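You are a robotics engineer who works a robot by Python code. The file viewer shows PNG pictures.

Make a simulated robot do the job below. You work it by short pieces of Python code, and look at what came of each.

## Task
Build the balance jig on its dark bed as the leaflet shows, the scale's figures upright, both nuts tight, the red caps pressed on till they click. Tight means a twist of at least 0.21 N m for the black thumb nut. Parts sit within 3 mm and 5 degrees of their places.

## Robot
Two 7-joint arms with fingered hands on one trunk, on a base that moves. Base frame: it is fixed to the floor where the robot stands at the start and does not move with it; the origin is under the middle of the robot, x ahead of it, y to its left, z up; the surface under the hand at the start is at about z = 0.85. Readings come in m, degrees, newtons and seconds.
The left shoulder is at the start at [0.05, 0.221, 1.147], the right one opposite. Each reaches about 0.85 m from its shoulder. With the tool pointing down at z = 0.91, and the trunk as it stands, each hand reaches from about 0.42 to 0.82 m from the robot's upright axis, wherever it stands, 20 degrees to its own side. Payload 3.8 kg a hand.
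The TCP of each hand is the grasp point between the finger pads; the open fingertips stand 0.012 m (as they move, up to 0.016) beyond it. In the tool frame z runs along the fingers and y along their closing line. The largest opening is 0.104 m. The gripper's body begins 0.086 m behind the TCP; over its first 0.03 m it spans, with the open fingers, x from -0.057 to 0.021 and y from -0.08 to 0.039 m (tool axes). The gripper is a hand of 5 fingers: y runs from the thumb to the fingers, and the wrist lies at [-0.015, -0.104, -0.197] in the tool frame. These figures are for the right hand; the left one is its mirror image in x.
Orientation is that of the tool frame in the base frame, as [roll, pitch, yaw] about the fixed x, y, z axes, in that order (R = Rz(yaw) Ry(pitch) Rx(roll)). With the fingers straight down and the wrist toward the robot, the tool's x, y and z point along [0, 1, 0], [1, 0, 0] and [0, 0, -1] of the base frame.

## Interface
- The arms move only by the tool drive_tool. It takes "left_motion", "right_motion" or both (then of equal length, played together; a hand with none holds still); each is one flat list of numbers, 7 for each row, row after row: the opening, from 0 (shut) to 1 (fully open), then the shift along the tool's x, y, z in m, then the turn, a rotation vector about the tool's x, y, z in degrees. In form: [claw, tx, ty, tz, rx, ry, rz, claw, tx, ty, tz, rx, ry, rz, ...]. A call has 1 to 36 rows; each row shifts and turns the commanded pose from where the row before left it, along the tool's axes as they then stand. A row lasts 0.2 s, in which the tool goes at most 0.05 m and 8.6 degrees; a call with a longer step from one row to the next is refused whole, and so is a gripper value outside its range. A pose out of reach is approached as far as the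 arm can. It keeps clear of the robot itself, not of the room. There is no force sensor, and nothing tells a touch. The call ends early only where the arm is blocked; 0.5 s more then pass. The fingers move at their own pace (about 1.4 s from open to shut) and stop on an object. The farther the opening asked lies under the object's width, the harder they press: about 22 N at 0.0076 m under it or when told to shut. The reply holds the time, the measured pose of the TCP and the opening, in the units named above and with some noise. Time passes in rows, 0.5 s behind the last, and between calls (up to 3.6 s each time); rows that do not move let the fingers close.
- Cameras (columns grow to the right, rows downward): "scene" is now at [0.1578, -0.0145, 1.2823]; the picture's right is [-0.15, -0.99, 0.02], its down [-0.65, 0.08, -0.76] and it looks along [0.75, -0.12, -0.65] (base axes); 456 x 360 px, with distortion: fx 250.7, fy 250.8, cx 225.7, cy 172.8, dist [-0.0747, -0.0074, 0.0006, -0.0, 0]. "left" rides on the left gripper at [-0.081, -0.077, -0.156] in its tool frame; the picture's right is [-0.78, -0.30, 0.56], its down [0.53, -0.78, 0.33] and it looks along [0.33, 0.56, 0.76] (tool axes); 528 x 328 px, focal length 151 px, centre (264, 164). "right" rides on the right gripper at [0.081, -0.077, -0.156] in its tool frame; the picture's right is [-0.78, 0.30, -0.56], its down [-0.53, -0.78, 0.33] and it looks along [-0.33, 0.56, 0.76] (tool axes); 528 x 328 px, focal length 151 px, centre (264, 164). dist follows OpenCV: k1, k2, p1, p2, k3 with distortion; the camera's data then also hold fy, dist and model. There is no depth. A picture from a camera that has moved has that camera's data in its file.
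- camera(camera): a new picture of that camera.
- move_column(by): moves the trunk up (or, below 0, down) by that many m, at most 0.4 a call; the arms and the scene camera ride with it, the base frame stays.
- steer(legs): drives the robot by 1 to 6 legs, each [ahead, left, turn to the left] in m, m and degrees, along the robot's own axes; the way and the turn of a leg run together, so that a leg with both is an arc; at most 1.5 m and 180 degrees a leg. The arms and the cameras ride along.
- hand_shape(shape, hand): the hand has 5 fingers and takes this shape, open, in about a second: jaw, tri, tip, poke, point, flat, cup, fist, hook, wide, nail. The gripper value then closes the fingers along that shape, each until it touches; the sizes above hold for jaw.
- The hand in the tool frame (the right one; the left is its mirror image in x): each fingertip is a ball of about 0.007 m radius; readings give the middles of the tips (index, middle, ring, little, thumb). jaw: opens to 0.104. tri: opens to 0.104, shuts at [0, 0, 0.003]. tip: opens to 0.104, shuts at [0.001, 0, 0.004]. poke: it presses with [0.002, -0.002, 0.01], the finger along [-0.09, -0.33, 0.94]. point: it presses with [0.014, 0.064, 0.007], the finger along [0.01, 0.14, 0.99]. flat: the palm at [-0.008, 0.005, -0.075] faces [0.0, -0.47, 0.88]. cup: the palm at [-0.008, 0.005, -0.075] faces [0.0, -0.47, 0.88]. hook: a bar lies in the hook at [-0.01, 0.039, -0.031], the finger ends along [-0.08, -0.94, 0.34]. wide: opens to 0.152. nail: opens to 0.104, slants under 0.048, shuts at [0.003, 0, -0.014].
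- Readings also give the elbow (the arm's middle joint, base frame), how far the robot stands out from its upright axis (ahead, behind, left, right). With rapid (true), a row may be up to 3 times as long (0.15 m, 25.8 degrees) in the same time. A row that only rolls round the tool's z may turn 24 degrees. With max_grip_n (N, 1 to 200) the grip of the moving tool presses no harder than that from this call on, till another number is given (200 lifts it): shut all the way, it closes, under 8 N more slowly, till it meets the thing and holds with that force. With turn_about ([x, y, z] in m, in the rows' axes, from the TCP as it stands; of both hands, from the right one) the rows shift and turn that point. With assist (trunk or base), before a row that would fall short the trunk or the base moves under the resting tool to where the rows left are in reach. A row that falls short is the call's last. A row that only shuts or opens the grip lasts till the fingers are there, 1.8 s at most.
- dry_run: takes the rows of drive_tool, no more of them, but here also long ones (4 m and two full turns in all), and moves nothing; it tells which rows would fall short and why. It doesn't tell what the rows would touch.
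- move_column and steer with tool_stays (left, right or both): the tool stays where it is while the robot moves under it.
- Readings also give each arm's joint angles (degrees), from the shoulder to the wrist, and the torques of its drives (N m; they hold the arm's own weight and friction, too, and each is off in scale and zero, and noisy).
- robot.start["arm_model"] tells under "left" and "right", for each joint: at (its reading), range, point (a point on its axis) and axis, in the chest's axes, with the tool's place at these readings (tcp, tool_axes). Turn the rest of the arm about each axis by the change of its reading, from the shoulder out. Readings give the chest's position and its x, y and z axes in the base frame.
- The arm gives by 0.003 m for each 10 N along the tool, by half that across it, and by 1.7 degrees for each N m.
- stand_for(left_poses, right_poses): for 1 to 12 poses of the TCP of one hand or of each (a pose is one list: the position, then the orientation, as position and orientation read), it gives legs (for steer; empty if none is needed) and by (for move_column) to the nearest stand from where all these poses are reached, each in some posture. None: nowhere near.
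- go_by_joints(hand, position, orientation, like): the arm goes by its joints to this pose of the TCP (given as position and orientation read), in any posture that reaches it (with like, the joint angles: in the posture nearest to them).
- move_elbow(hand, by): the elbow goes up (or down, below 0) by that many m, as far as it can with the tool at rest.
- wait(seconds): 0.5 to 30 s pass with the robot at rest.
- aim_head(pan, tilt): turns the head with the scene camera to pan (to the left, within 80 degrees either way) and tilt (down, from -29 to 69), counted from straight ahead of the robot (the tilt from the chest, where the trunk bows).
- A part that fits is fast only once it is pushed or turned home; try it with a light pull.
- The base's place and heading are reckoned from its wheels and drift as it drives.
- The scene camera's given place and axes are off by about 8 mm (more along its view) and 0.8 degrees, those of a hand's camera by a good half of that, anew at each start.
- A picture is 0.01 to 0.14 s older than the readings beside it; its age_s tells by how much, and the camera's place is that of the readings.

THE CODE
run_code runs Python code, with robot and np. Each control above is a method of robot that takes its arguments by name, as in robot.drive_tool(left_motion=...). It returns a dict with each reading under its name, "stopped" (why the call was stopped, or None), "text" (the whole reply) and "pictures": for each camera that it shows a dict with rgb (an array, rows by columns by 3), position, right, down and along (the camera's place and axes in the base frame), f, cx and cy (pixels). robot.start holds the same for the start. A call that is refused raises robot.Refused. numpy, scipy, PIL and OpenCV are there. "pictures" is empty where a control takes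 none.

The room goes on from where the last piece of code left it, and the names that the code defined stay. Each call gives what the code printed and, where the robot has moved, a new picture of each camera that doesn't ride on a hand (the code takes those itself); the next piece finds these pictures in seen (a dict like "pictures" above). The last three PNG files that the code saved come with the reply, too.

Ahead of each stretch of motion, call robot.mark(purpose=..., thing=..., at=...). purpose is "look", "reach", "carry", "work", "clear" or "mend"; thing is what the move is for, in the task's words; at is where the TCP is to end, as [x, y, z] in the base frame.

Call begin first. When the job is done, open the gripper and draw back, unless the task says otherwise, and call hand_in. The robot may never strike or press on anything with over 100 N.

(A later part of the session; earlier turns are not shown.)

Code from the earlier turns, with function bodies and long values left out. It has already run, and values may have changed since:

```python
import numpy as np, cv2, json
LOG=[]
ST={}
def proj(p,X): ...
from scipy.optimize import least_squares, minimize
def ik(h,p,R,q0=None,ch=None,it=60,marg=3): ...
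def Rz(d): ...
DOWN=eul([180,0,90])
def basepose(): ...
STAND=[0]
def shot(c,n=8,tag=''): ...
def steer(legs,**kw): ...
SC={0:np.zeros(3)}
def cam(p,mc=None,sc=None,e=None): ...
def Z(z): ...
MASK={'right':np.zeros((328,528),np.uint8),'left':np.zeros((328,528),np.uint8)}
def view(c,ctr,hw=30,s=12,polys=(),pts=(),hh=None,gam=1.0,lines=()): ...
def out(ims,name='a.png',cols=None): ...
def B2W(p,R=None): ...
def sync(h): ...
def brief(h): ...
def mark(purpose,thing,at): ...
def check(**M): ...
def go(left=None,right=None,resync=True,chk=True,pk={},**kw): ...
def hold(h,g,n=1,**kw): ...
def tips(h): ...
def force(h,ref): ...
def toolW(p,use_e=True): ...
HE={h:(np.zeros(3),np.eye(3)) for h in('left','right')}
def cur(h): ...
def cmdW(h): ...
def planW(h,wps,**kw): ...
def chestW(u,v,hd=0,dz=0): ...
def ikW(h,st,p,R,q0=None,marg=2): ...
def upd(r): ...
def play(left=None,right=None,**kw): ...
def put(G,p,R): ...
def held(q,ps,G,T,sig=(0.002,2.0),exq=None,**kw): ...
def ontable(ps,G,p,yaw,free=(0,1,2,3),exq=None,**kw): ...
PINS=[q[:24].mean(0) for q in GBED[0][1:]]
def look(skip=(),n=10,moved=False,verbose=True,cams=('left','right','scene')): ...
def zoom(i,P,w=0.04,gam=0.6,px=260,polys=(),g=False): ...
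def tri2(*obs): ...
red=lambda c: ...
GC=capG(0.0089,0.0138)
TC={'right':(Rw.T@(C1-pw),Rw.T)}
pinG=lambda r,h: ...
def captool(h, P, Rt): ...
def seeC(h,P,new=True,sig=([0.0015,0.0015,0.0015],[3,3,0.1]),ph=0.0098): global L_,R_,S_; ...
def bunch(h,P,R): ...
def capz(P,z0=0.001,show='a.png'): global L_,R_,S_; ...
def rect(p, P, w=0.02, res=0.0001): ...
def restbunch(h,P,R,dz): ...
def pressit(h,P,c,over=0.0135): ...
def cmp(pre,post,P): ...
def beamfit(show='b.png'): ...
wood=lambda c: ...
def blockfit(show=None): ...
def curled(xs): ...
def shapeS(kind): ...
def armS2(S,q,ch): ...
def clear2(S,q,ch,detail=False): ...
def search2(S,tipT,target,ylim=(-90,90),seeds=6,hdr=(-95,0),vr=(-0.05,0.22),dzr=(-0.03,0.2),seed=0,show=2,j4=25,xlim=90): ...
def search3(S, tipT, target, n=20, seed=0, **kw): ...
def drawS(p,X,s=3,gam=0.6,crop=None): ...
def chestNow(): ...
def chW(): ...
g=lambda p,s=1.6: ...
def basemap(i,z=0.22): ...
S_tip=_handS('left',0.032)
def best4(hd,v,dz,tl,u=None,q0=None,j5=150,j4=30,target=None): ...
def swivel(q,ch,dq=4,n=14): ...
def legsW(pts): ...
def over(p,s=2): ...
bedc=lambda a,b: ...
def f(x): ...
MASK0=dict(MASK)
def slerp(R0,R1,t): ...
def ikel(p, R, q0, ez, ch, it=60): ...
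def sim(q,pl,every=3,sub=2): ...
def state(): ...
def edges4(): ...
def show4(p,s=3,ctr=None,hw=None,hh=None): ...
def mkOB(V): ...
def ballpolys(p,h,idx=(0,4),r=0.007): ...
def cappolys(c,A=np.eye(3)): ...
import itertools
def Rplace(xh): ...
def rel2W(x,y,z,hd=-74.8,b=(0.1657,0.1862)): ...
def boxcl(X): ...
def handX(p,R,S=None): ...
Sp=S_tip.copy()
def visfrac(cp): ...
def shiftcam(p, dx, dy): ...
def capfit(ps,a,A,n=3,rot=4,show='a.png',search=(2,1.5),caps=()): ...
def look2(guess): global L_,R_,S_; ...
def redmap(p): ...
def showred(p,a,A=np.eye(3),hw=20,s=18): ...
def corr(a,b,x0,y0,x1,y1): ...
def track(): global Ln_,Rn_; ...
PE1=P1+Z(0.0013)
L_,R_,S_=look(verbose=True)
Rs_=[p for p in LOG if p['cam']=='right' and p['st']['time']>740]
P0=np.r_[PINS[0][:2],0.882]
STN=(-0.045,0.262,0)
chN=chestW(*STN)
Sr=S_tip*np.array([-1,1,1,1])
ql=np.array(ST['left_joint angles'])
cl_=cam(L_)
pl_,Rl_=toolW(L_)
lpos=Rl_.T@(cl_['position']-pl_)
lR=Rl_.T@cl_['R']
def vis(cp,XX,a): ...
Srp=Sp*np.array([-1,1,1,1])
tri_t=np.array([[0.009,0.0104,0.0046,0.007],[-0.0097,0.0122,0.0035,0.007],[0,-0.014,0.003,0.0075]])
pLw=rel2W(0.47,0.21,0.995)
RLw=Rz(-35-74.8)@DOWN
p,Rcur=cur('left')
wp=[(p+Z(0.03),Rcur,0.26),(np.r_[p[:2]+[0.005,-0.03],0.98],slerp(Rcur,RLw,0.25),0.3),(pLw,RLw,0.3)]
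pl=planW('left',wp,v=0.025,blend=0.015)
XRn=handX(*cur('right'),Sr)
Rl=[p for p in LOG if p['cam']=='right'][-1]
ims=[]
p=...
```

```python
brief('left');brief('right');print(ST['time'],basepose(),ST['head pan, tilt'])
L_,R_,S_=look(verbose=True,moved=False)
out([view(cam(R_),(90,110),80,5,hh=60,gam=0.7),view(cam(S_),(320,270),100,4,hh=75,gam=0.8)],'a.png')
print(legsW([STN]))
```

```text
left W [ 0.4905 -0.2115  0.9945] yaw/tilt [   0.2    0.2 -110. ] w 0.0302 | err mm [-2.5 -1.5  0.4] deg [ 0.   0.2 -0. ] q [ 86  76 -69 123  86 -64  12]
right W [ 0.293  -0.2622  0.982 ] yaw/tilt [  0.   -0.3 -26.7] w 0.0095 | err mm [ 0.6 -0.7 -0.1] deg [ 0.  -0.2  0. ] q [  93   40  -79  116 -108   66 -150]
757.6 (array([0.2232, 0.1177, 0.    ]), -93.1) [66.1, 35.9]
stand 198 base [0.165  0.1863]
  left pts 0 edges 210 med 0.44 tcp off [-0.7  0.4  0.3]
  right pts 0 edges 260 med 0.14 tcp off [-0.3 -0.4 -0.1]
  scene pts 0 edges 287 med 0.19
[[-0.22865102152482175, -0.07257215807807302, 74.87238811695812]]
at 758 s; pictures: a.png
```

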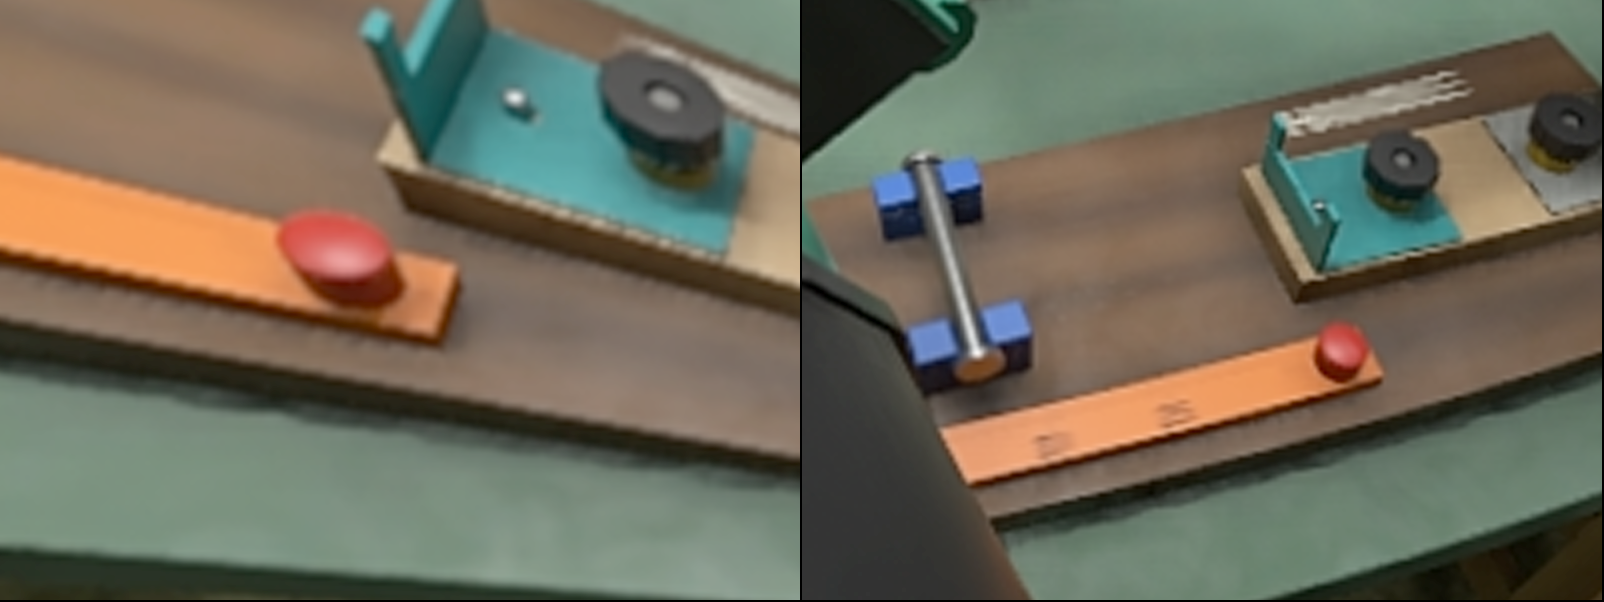

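```python
mark('carry','red cap to the scale\'s left pin',np.r_[PINS[0][:2],0.98])
steer(legsW([STN]))
r=upd(robot.aim_head(pan=-10,tilt=36));MASK.clear();MASK.update(MASK0)
STAND[0]+=1;SC[STAND[0]]=SC[max(j for j in SC if j<STAND[0])].copy()
L_,R_,S_=[shot(c,10) for c in('left','right','scene')]
print(B2W(basepose()[0]),basepose());brief('left');brief('right')
out([over(S_,3)],'a.png');out([over(R_,2)],'b.png')
```

```text
base T [-0.0485  0.2565  0.    ] hd -20.1 stopped None dt 3.7
[-0.0484  0.2629  0.    ] (array([0.0445, 0.2572, 0.    ]), -20.1)
left W [0.4271 0.4572 0.9962] yaw/tilt [  0.3   0.3 -37.3] w 0.0302 | err mm [ 0.8 -4.4  2. ] deg [-0.1  0.  -0.4] q [ 86  76 -69 123  86 -64  12]
right W [0.4144 0.2495 0.9829] yaw/tilt [ 0.2 -0.  45.9] w 0.0095 | err mm [-1.8 -4.4  0.8] deg [ 0.2  0.1 -0.3] q [  93   40  -79  116 -108   66 -150]
at 763 s; pictures: scene, a.png, b.png
```

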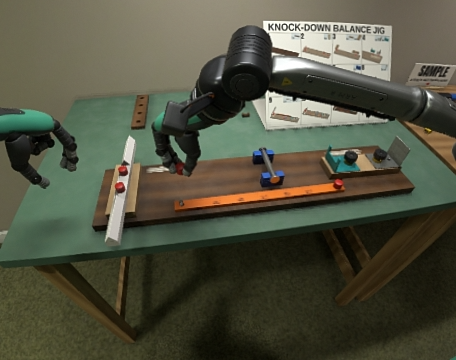

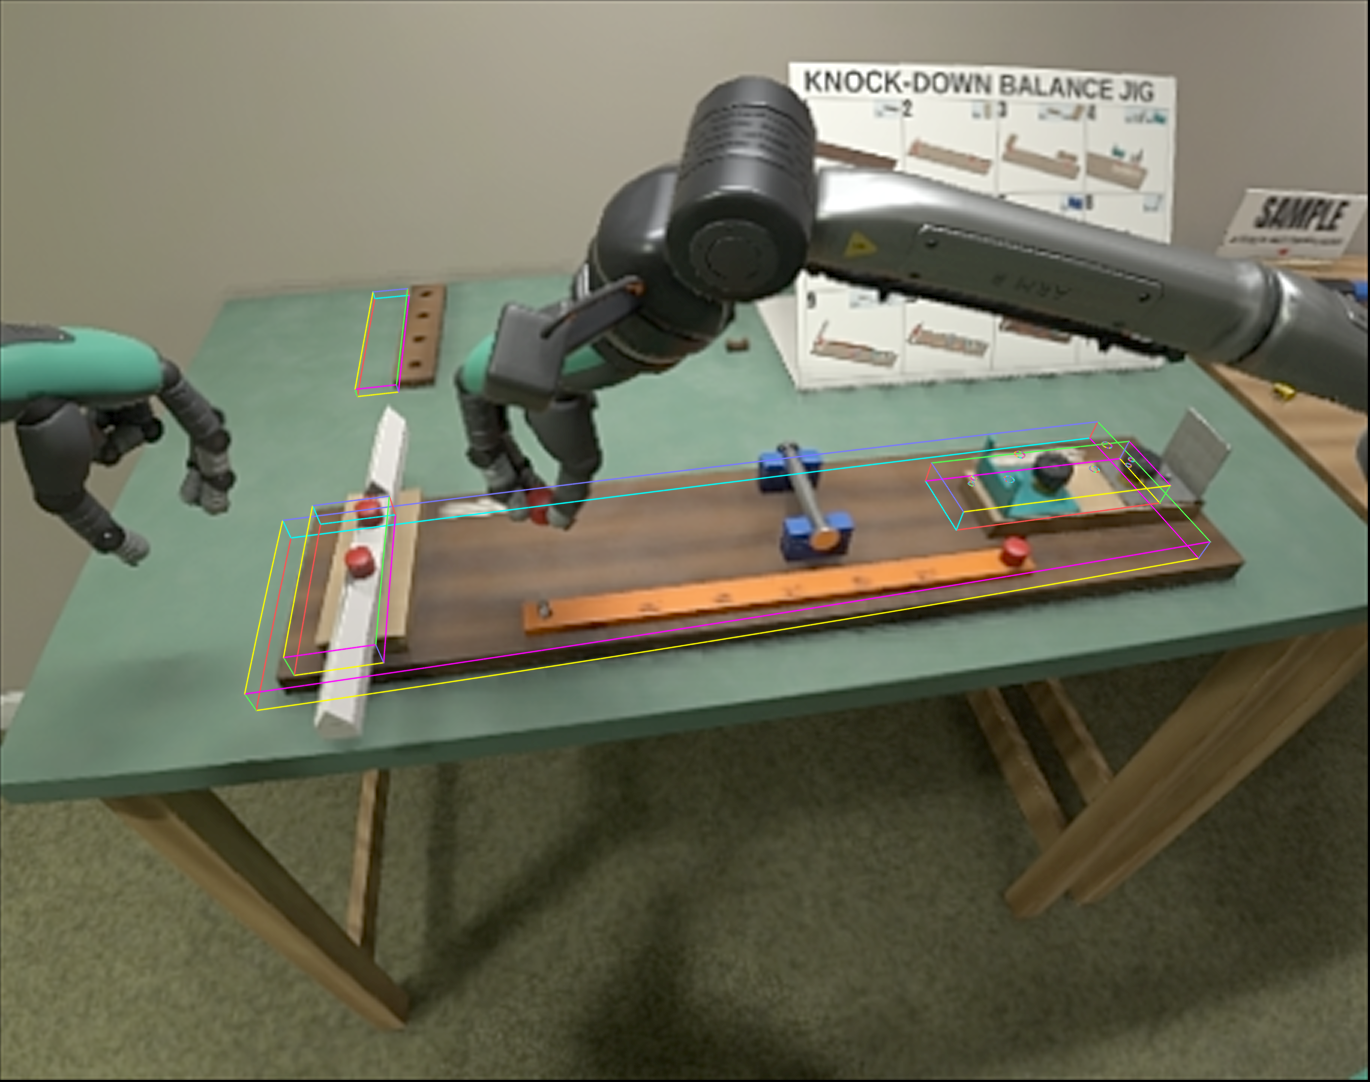

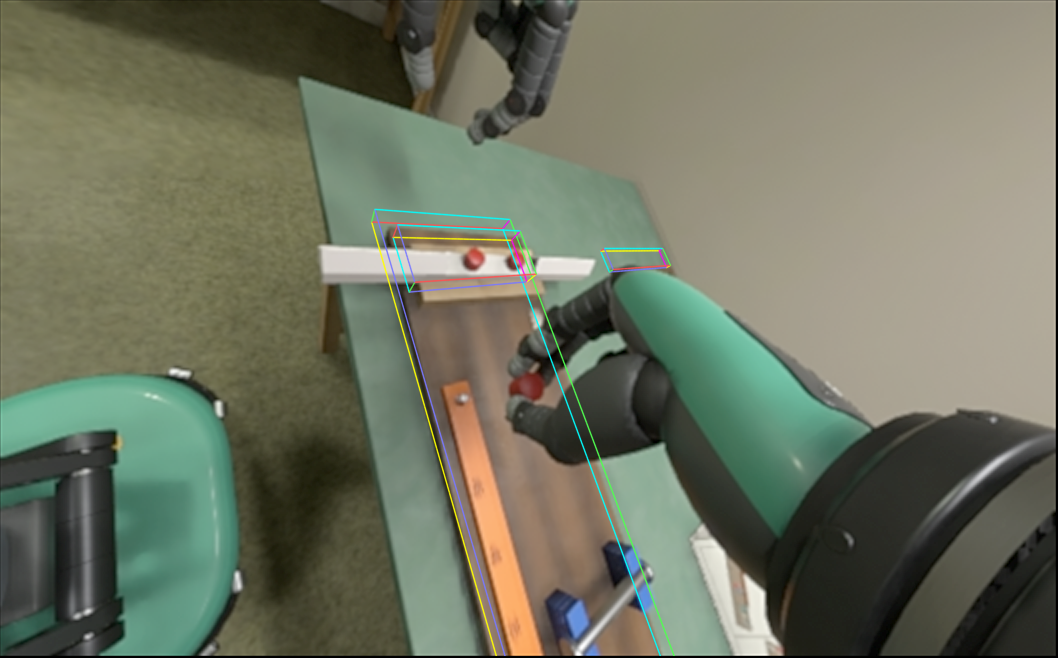

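```python
c=cam(S_);BC={(a_,b_):np.array(bedc(a_,b_)) for a_ in(-1,1) for b_ in(-1,1)}
for k,v in BC.items(): print(k,v,proj(c,np.r_[v[:2],0.873][None])[0]*3)
k=STAND[0]
near=sorted(BC.values(),key=lambda v:v[0])[:2];NL_,NR_=sorted(near,key=lambda v:-v[1])
obs=[(S_,np.r_[NL_[:2],0.873],np.array([277,674])/3-1/3),(S_,np.r_[NR_[:2],0.873],np.array([1242,562])/3-1/3),(S_,P0+Z(0.011),np.array([545,607])/3-1/3),(R_,P0+Z(0.011),np.array([465,398])/2-0.25),(R_,np.r_[NL_[:2],0.873],np.array([390,236])/2-0.25)]
def f(x):
    sc=dict(SC);sc[k]=x;return np.concatenate([proj(cam(p,None,sc),X[None])[0]-uv for p,X,uv in obs])
r=least_squares(f,SC[k],x_scale=0.01,loss='soft_l1');print(r.x-SC[k],r.fun.round(1));SC[k]=r.x
HE['left']=(np.zeros(3),np.eye(3));HE['right']=(np.zeros(3),np.eye(3))
L_,R_,S_=look(moved=True);L_,R_,S_=look();brief('left');brief('right')
out([over(S_,3)],'a.png');out([over(R_,2),over(L_,2)],'b.png',cols=1)
```

```text
(-1, -1) [ 0.3964 -0.2651  0.873 ] [1208.89    540.2864]
(-1, 1) [0.3922 0.4524 0.873 ] [243.1515 692.5257]
(1, -1) [ 0.5554 -0.2642  0.873 ] [1096.2833  420.2612]
(1, 1) [0.5512 0.4533 0.873 ] [281.1328 518.9099]
[0.005  0.0264 0.0481] [-0.1  1.1  2.2 -0.4  0.1 -1.3  0.6  0.1 -0.1 -4.5]
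stand 200 base [-0.0482  0.2596]
  left pts 0 edges 340 med 0.15 tcp off [-0.1 -0.7  0.2]
  right pts 0 edges 234 med 0.09 tcp off [0.7 0.4 0.4]
  scene pts 0 edges 698 med 0.15
stand 201 base [-0.0482  0.2596]
  left pts 0 edges 342 med 0.14 tcp off [-0.1 -0.7  0.2]
  right pts 0 edges 234 med 0.09 tcp off [0.7 0.4 0.4]
  scene pts 0 edges 699 med 0.15
left W [0.4184 0.4747 0.9961] yaw/tilt [  0.2   0.1 -34.8] w 0.0302 | err mm [ 1.  -4.4  2. ] deg [-0.1  0.  -0.4] q [ 86  76 -69 123  86 -64  12]
right W [0.4158 0.2684 0.9835] yaw/tilt [ 0.3 -0.3 48.6] w 0.0095 | err mm [-1.6 -4.5  0.8] deg [ 0.2  0.1 -0.3] q [  93   40  -79  116 -108   66 -150]
at 763 s; pictures: a.png, b.png
```

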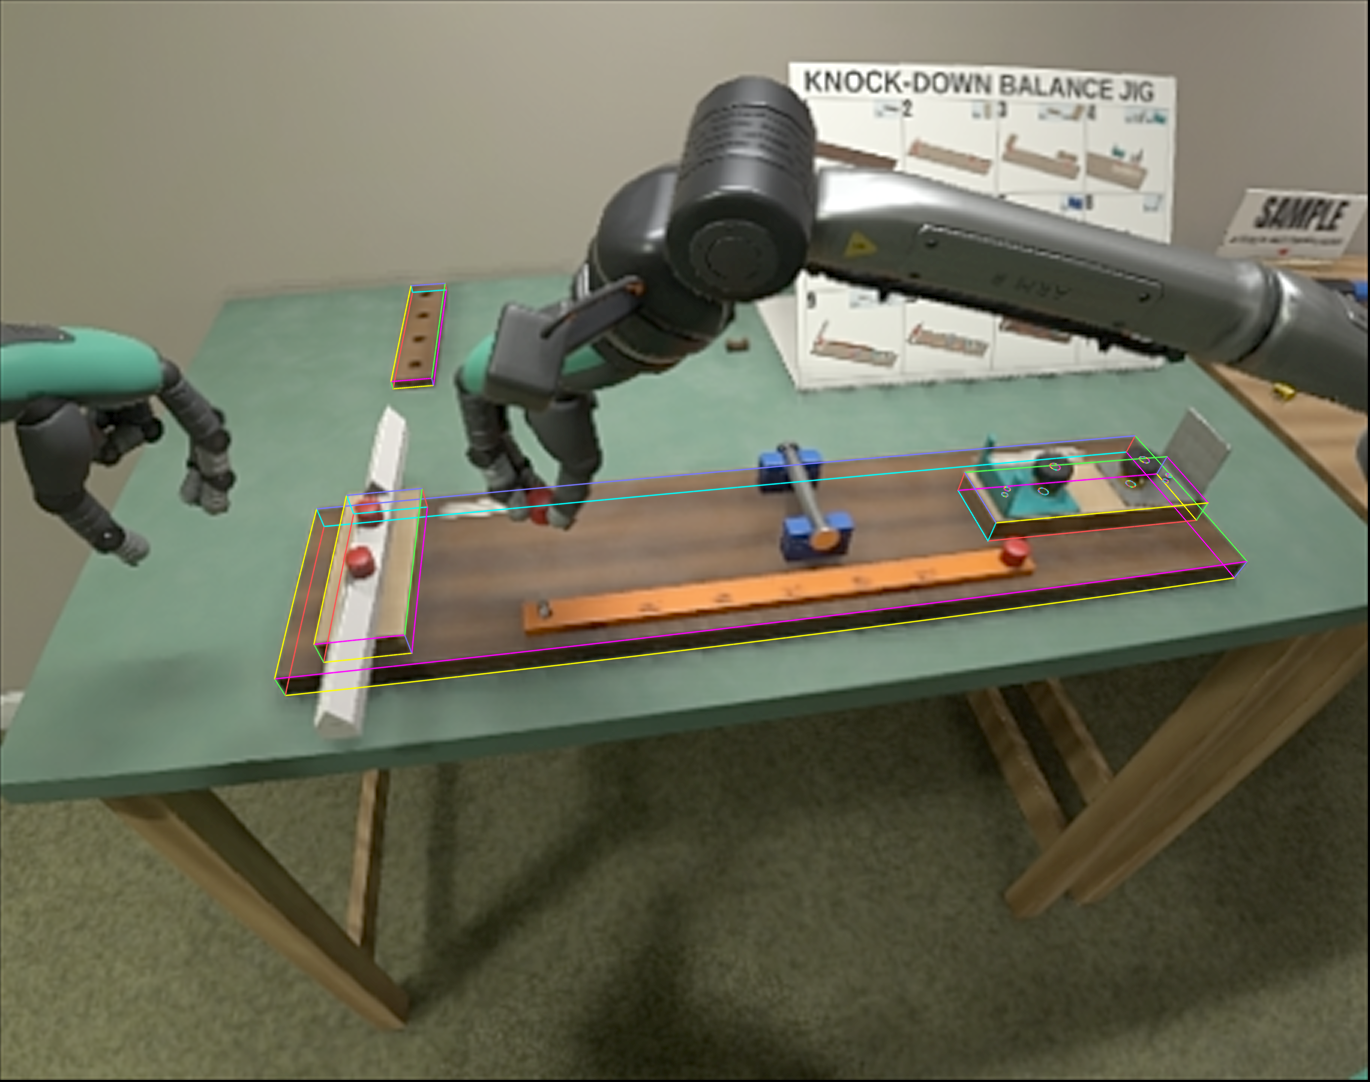

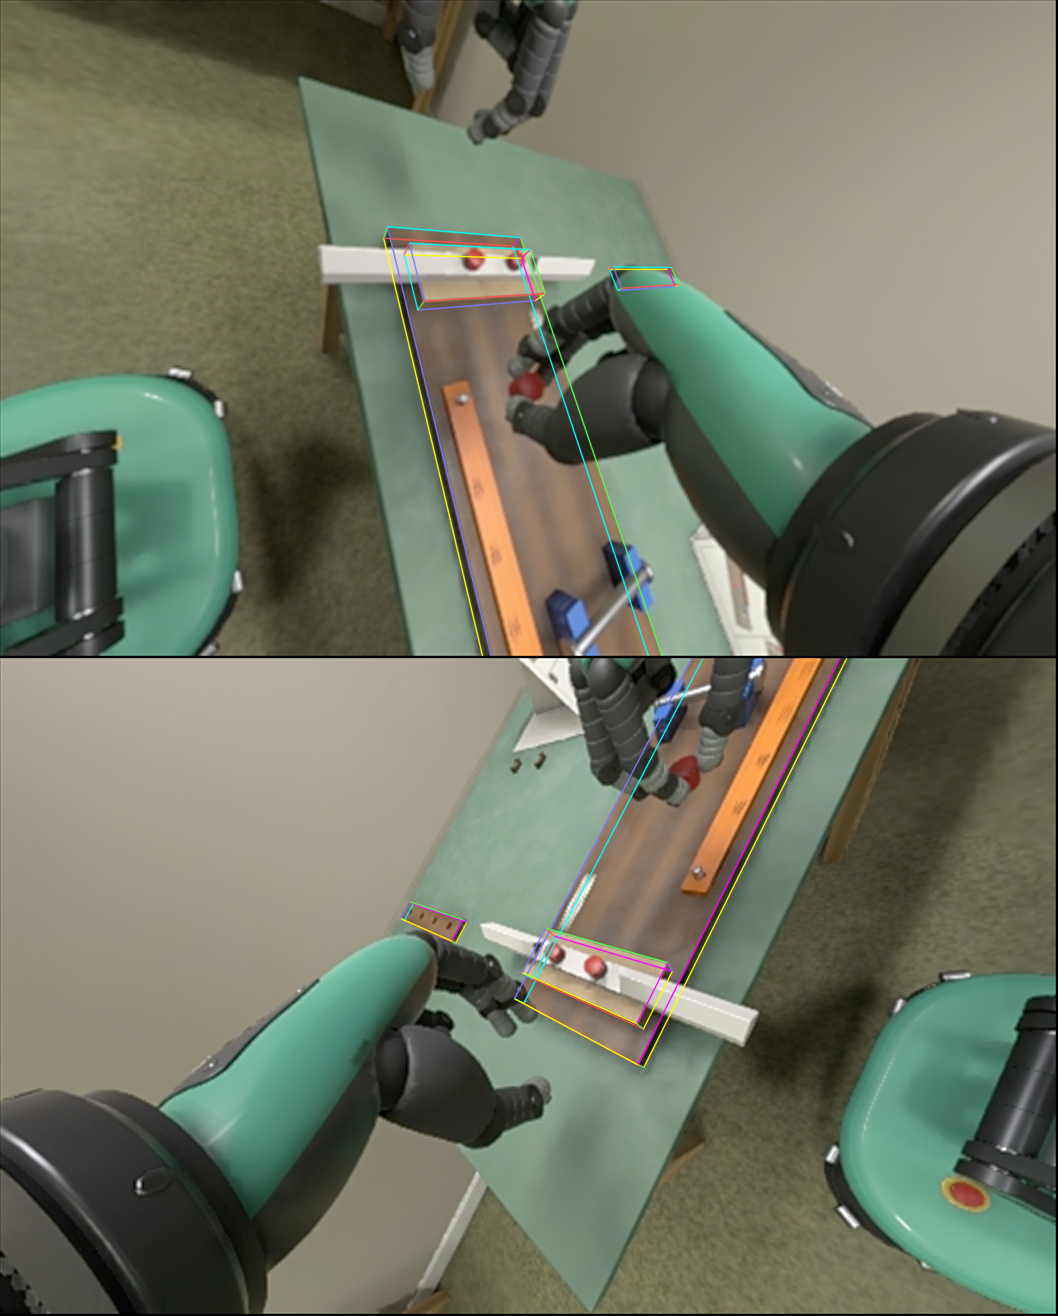

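```python
Tn=held(R_,[L_,R_,S_],GC,TC['right'],search=(2.5,2,1.5),sig=([0.0015,0.0015,0.0015],[3,3,0.1]),ok=red,exq=[],sharp=0.5,hw=22,s=12,gam=0.6,show=None);print(TC['right'][0],Tn[0],np.degrees(Tn[1][:2,2]));TC['right']=Tn
RR0=Rz(30)@DOWN;ph_=captool('right',P0+Z(0.0145),RR0)
mark('carry','red cap onto the scale\'s left pin',ph_-Z(0.0115))
go(right=[(ph_+Z(0.02),RR0,0.08),(ph_,RR0,0.08)],pk=dict(v=0.02,blend=0.01))
a,A=seeC('right',P0,ph=0.011)
```

```text
moved mm [ 0.2 -1.   0.6] deg [-0.39  0.28 -0.  ] +- [0.5 0.5 0.5] [2.64 2.77 0.1 ] px [[0.05, 0.03], [0.05, -0.0], [0.0, -0.01]]
[-0.001   0.0014  0.0126] [-0.0018  0.0008  0.012 ] [-0.0798  0.471 ]
right W [0.4144 0.279  0.9081] yaw/tilt [ 0.2  0.1 29.9] w 0.0095 | err mm [ 1.2  0.9 -0.4] deg [ 0.2  0.2 -0.1] q [  88   36  -86  118 -129   70 -123]
moved mm [ 0.  -0.2  0.3] deg [-0.33  0.28  0.  ] +- [0.7 0.6 0.9] [2.71 2.89 0.1 ] px [[0.01, 0.01], [0.01, -0.01], [0.01, 0.0]]
cap-seat mm [ 0.4  0.6 14.3] axis [1.  0.3] in hand [-2.   0.7 11.6]
at 764 s; pictures: scene, a.png, b.png
```

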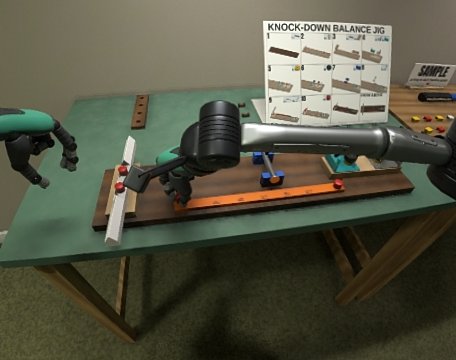

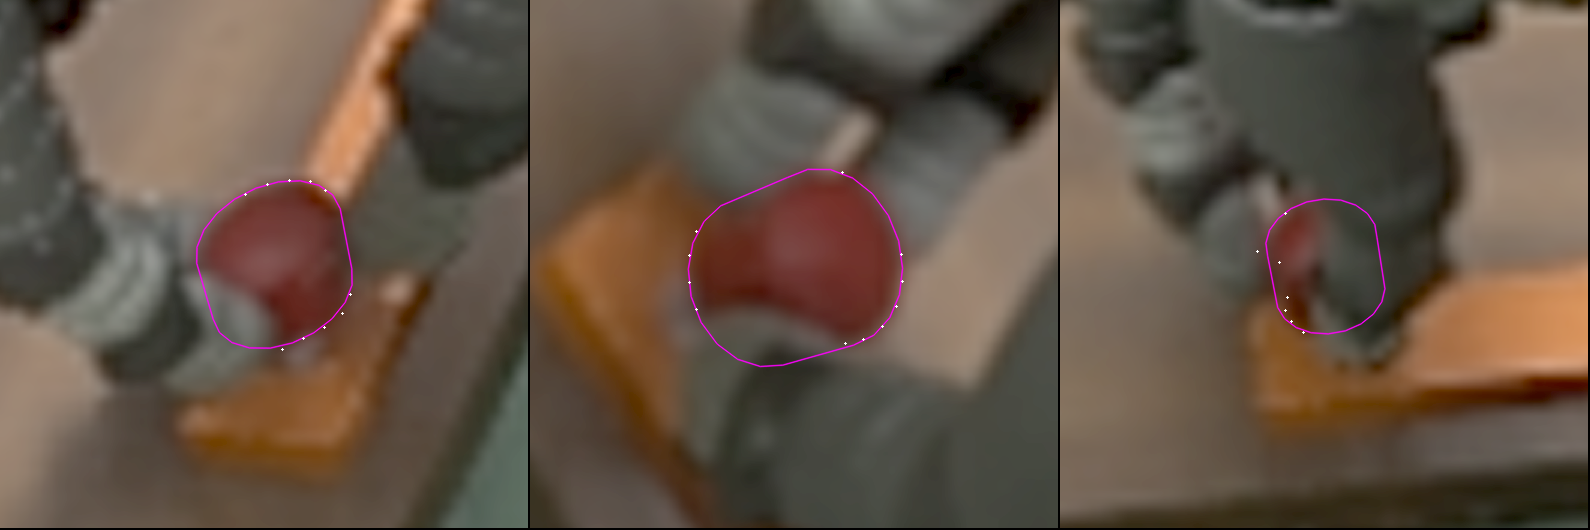

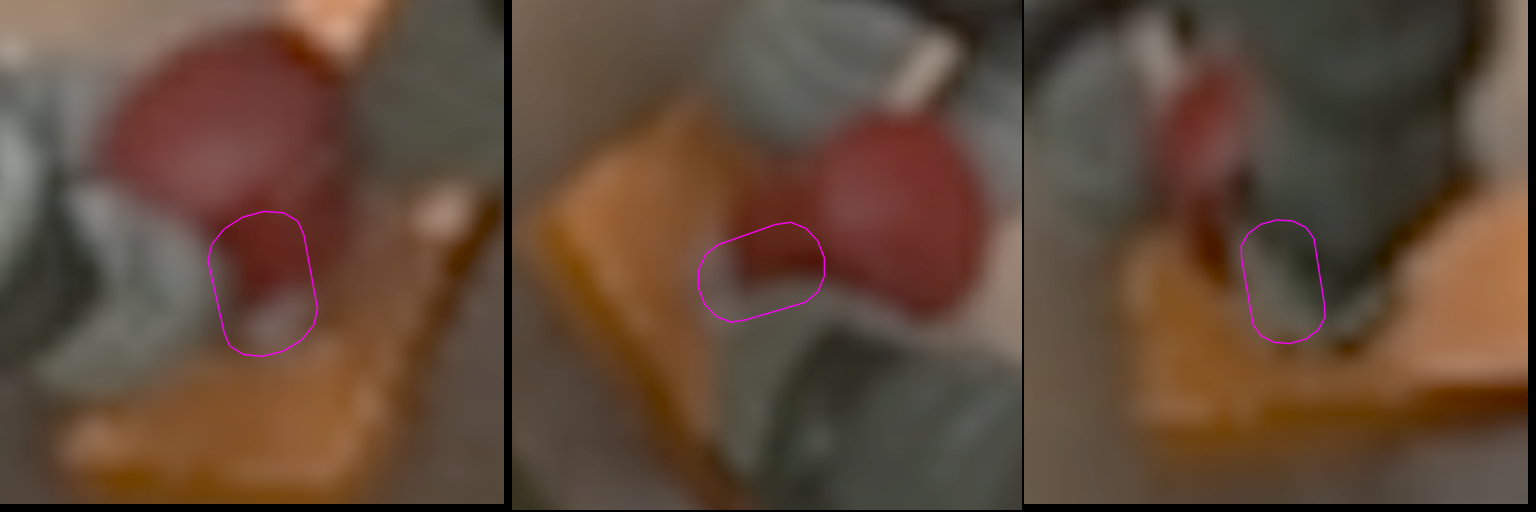

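```python
prev=[p for p in LOG if p['stand']==201][-3:];print([(p['cam'],p['id']) for p in prev])
out([zoom(k,P0+Z(0.005),w=0.015,px=240,polys=put(pinG(0.0035,0.011),P0,np.eye(3))[0]) for k in prev],'b.png')
pp0,_=ontable(prev,pinG(0.0035,0.011),P0,0,free=(0,1),search=(1.5,1),sharp=0.5,hw=12,s=16,exq=[],show='a.png')
```

```text
[('left', 682), ('right', 683), ('scene', 684)]
pos [0.4139 0.2761 0.882 ] yaw 0.0 moved mm [-1.  -0.9  0. ] 0.0 +- [0.4 0.5] px [[0.01, 0.02], [0.0, 0.01], [-0.0, -0.02]]
at 764 s; pictures: b.png, a.png
```

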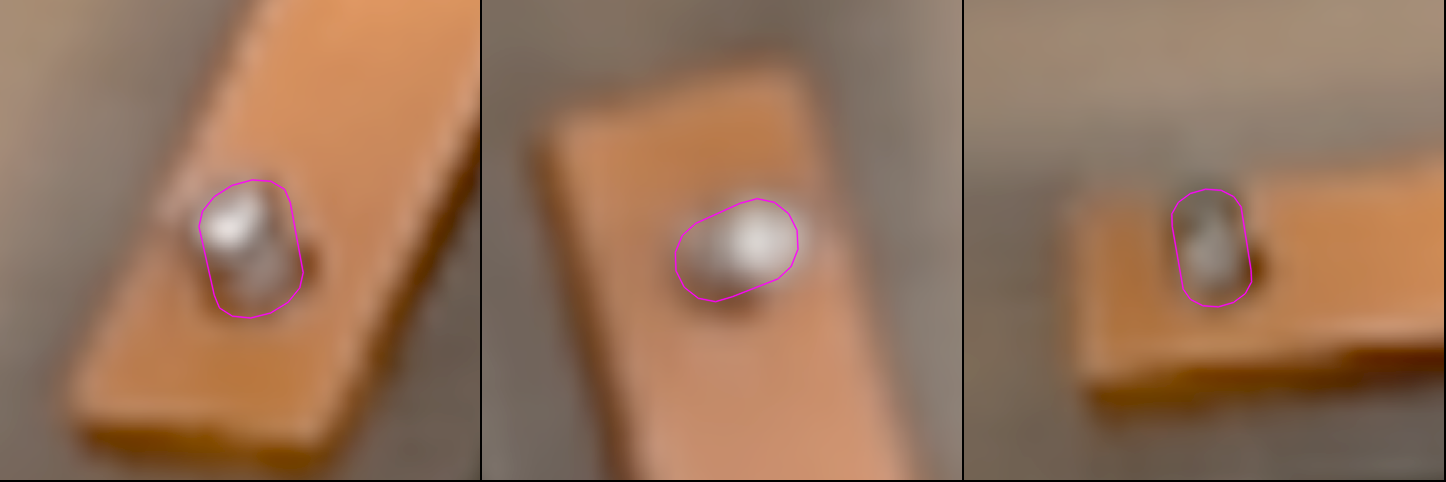

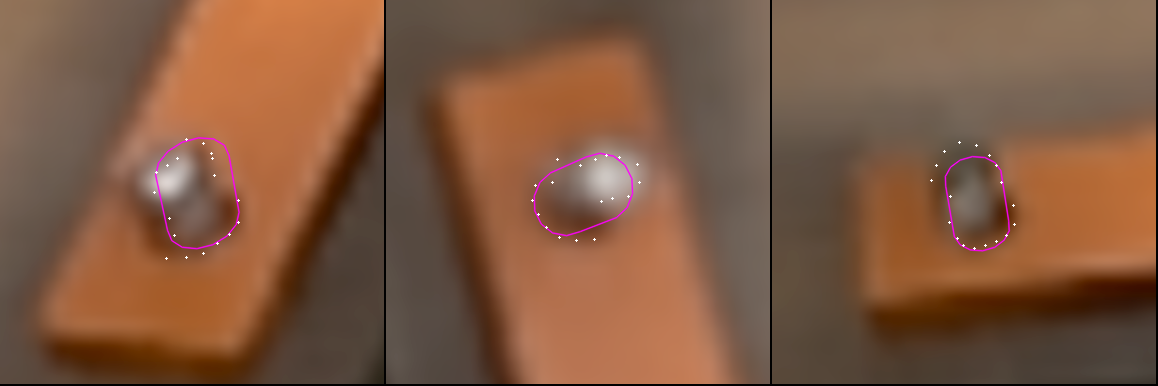

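```python
p,Rc_=cmdW('right');ref=dict(ST);d=np.array([-0.0001,-0.0005,0])
go(right=[(p+d-Z(0.002),Rc_),(p+d-Z(0.0075),Rc_)],resync=False,chk=False,pk=dict(v=0.003,blend=0.001));print('F',force('right',ref)[0].round(1))
a,A=seeC('right',P0,ph=0.011)
```

```text
right W [0.415  0.2775 0.9008] yaw/tilt [ 0.   0.1 30.1] w 0.0096 | err mm [ 2.6 -0.2 -0. ] deg [ 0.  0. -0.] q [  87   36  -87  117 -130   69 -123]
F [-1.8 -0.6  0.6]
moved mm [-0.   0.   0.1] deg [-0.3  0.1  0. ] +- [0.6 0.6 0.8] [2.71 2.84 0.1 ] px [[0.02, 0.03], [0.03, -0.0], [-0.0, 0.0]]
cap-seat mm [ 0.6 -0.1  7.1] axis [1.1 0.7] in hand [-2.   0.6 11.6]
at 766 s; pictures: scene, a.png, b.png
```

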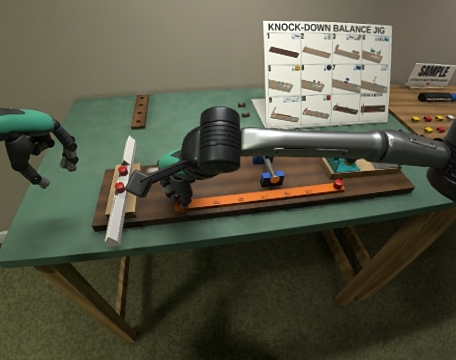

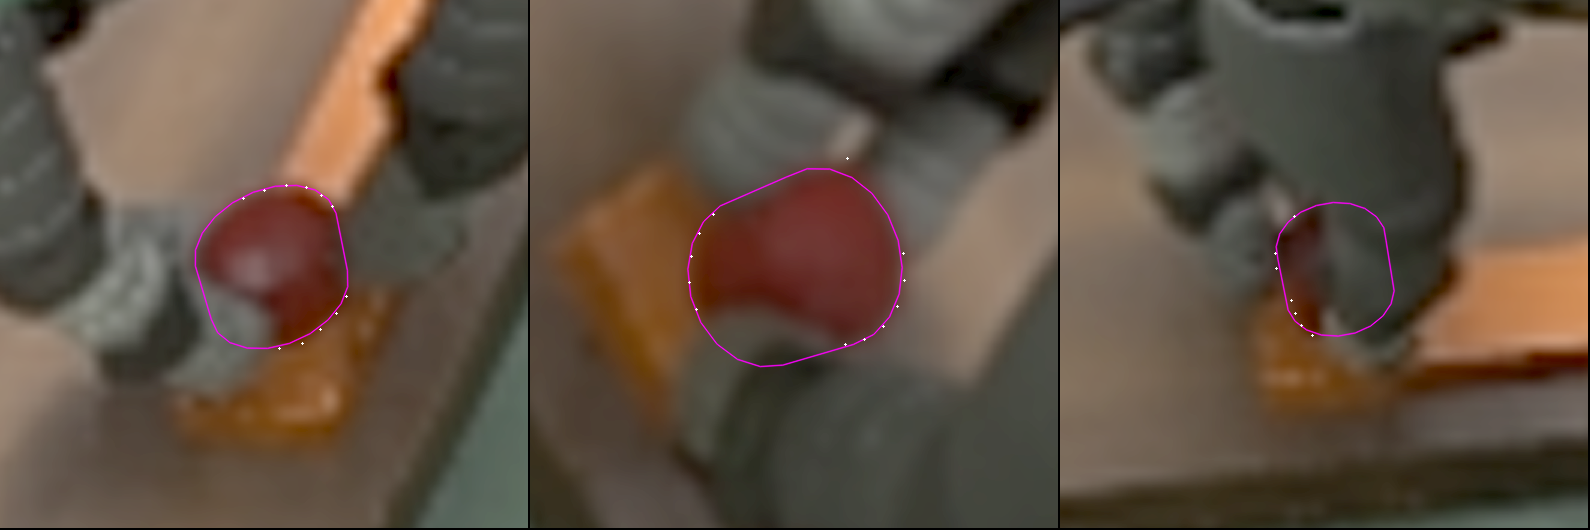

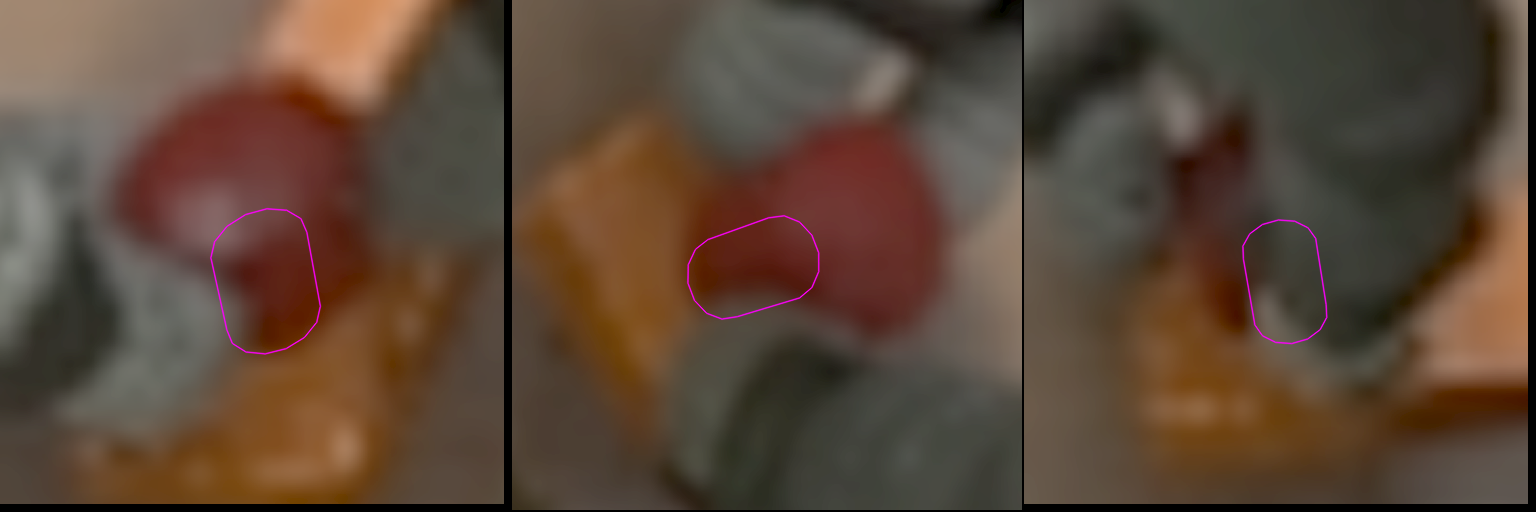

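```python
PE0=P0+Z(0.0013);P0c=PE0+np.array([0.0004,0,0])
c0=restbunch('right',P0c,RR0,3.7);PRE=(L_,R_,S_);print(ST['right_width'])
pm,Rm=cur('right');print((pm+tips('right')[[0,1,4]]@Rm.T-c0-Z(0.0138))*1e3)
```

```text
right W [0.4129 0.2797 0.8961] yaw/tilt [ 0.3  0.2 30.2] w 0.0096 | err mm [ 1.5  1.2 -0.9] deg [0.1 0.  0.1] q [  87   36  -87  117 -130   69 -122]
F [-0.2 -0.5  0.1]
right W [0.4129 0.2797 0.8961] yaw/tilt [ 0.3  0.2 30.2] w 0.0096 | err mm [ 1.5  1.2 -0.9] deg [0.1 0.  0.1] q [  87   36  -87  117 -130   69 -122]
right W [0.4127 0.2795 0.8964] yaw/tilt [ 0.3  0.2 30.2] w 0.0237 | err mm [-0.1 -0.2  0.2] deg [ 0. -0. -0.] q [  87   36  -87  117 -130   69 -122]
right W [0.4142 0.2754 0.9153] yaw/tilt [-0.4 -0.1 30.1] w 0.0 | err mm [-0.2 -1.1  1. ] deg [-0.3 -0.2  0.1] q [  88   36  -86  118 -128   71 -124]
right W [0.4142 0.2754 0.9153] yaw/tilt [-0.4 -0.1 30.1] w 0.0 | err mm [-0.2 -1.1  1. ] deg [-0.3 -0.2  0.1] q [  88   36  -86  118 -128   71 -124]
[[ 0.0067  0.0028  0.0042]
 [-0.01    0.0016  0.0036]
 [-0.0017 -0.0011  0.0005]]
pos [0.4156 0.2767 0.8837] yaw 0.0 moved mm [ 0.4 -0.3 -1.4] 0.0 +- [0.5 0.4 1. ] px [[0.02, 0.02], [0.02, 0.0], [-0.01, -0.0]]
cap-seat [ 0.4 -0.3  0.4]
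right W [0.4151 0.2744 0.9153] yaw/tilt [-0.6 -0.1 30.1] w 0.0 | err mm [-0.2 -1.1  1. ] deg [-0.3 -0.2  0.1] q [  88   36  -86  118 -128   71 -124]
0.0
[[ -1.3633   4.7755  13.4863]
 [  5.9686 -10.2693  14.2526]
 [ -0.543   -4.4148  17.2713]]
at 771 s; pictures: scene, a.png
```

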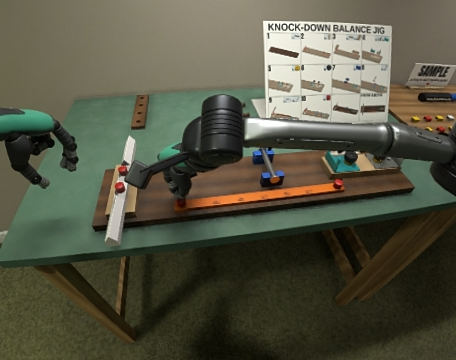

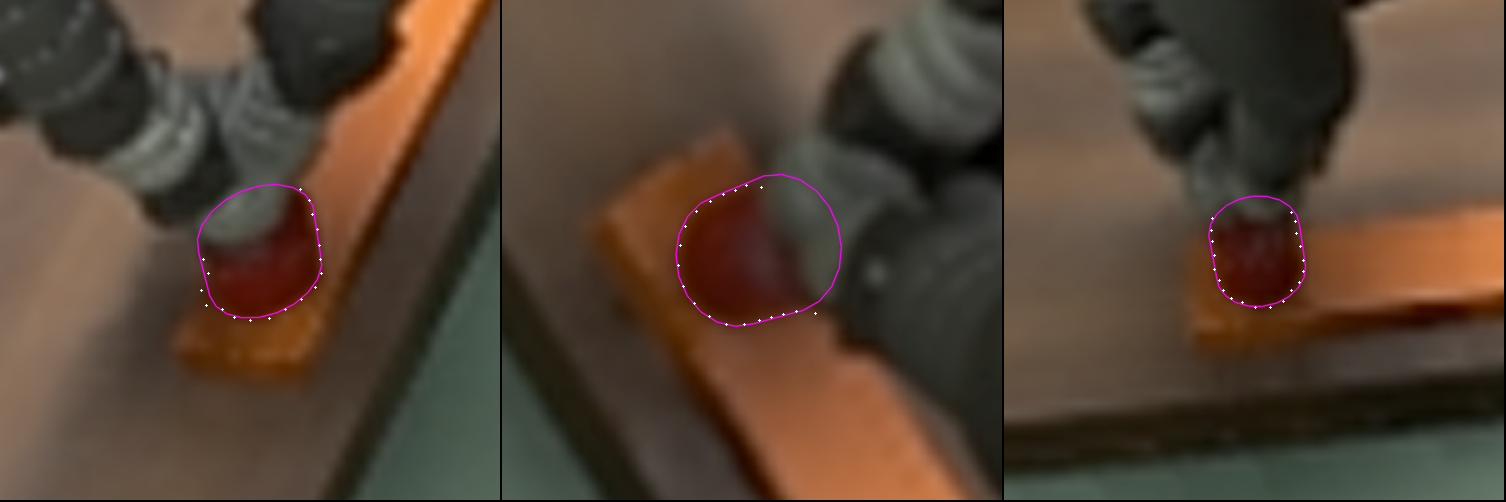

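```python
mark('work','press the red cap on the scale\'s left pin till it clicks',PE0+Z(0.02))
c0b=pressit('right',PE0,c0,over=0.0125);POST=(L_,R_,S_);cmp(PRE,POST,PE0)
```

```text
centre [-0.9  3.6  0. ]
right W [0.414  0.2797 0.9078] yaw/tilt [-0.3 -0.8 30.1] w 0.0 | err mm [-0.5  0.7 12.2] deg [ 0.1 -0.8  0.2] q [  87   35  -87  117 -130   70 -123]
F [  1.    3.3 -20.7]
[[ 0.0061  0.0027  0.0044]
 [-0.0098  0.0018  0.0016]
 [-0.0017 -0.0011  0.0005]]
pos [0.416  0.2772 0.8823] yaw 0.0 moved mm [ 1.2  0.2 -2. ] 0.0 +- [0.6 0.4 1.1] px [[0.02, 0.02], [0.02, -0.01], [0.0, -0.01]]
cap-seat [ 1.2  0.2 -1. ]
right W [0.4148 0.2771 0.9147] yaw/tilt [-0.5 -0.2 30.1] w 0.0 | err mm [ 0.3 -1.9  0.4] deg [-0.3 -0.3  0.1] q [  88   35  -86  118 -128   71 -123]
pos [0.4155 0.2772 0.8835] yaw 0.0 moved mm [ 0.7  0.2 -0.8] 0.0 +- [0.6 0.4 1. ] px [[0.02, 0.02], [0.02, -0.0], [-0.0, -0.01]]
cap-seat [0.7 0.2 0.2]
at 774 s; pictures: scene, a.png, b.png
```

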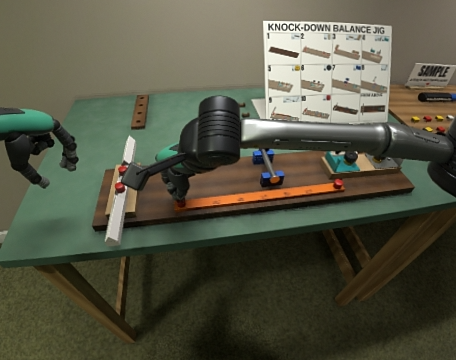

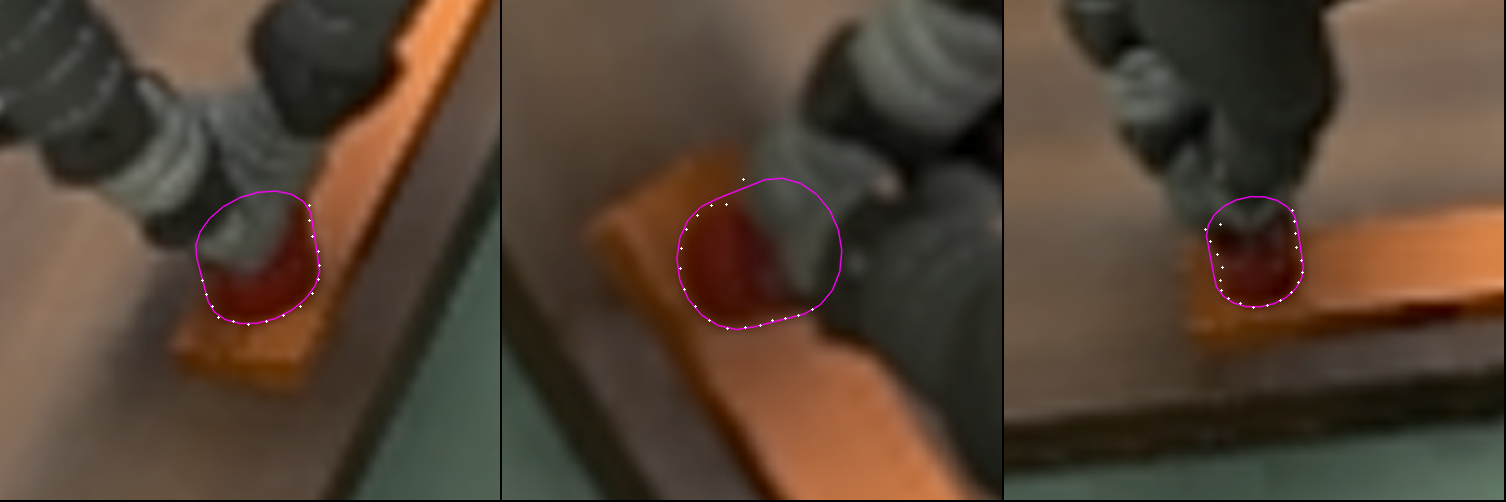

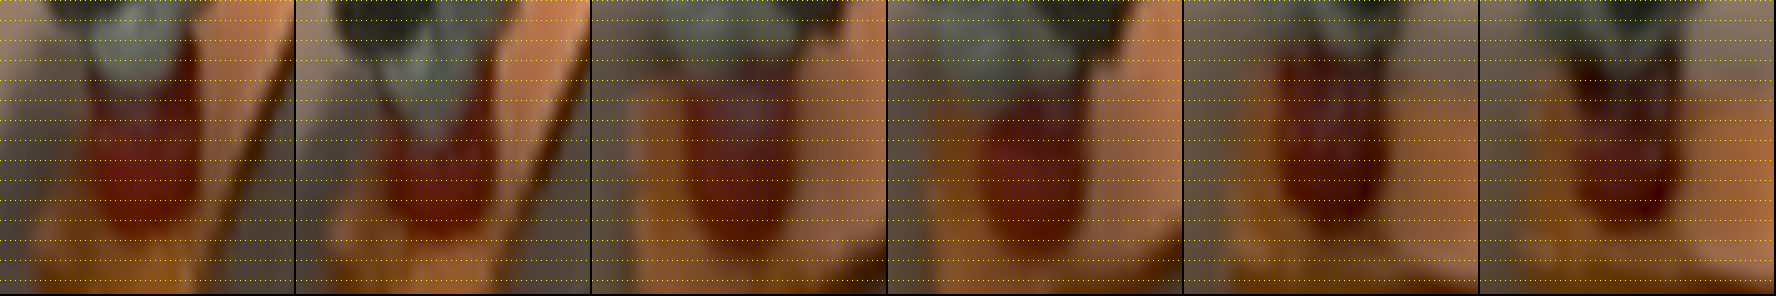

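```python
Ls_=[p for p in LOG if p['cam']=='left' and p['st']['time']>765];print([(p['id'],p['st']['time']) for p in Ls_])
uv=proj(cam(L_),(PE0+Z(0.003))[None])[0].round().astype(int);ims=[]
for p in Ls_[-3:]:
    im=view(cam(p),uv,14,20,gam=0.55)
    for k in range(0,im.shape[0],40): im[k,::4]=(255,255,0);im[::4,k]=(255,255,0)
    ims.append(im)
out(ims,'a.png',cols=3)
c=cam(L_);print([(proj(c,(PE0+d*1e-3)[None])-proj(c,PE0[None]))[0].round(2) for d in np.eye(3)])
for p in Ls_[-2:]: print(corr(Ls_[-3],p,uv[0]-7,uv[1]-1,uv[0]+8,uv[1]+7),corr(Ls_[-3],p,uv[0]-12,uv[1]+7,uv[0]+10,uv[1]+16))
```

```text
[(688, 765.6), (691, 770.9), (694, 772.9), (697, 773.9)]
[array([-0.58, -0.05]), array([-0.25,  0.48]), array([-0.07, -0.34])]
(array([-1.41,  1.48]), 0.718) (array([-0.9 ,  0.89]), 0.769)
(array([-0.48,  0.5 ]), 0.947) (array([-0.56,  0.71]), 0.816)
at 774 s; pictures: a.png
```

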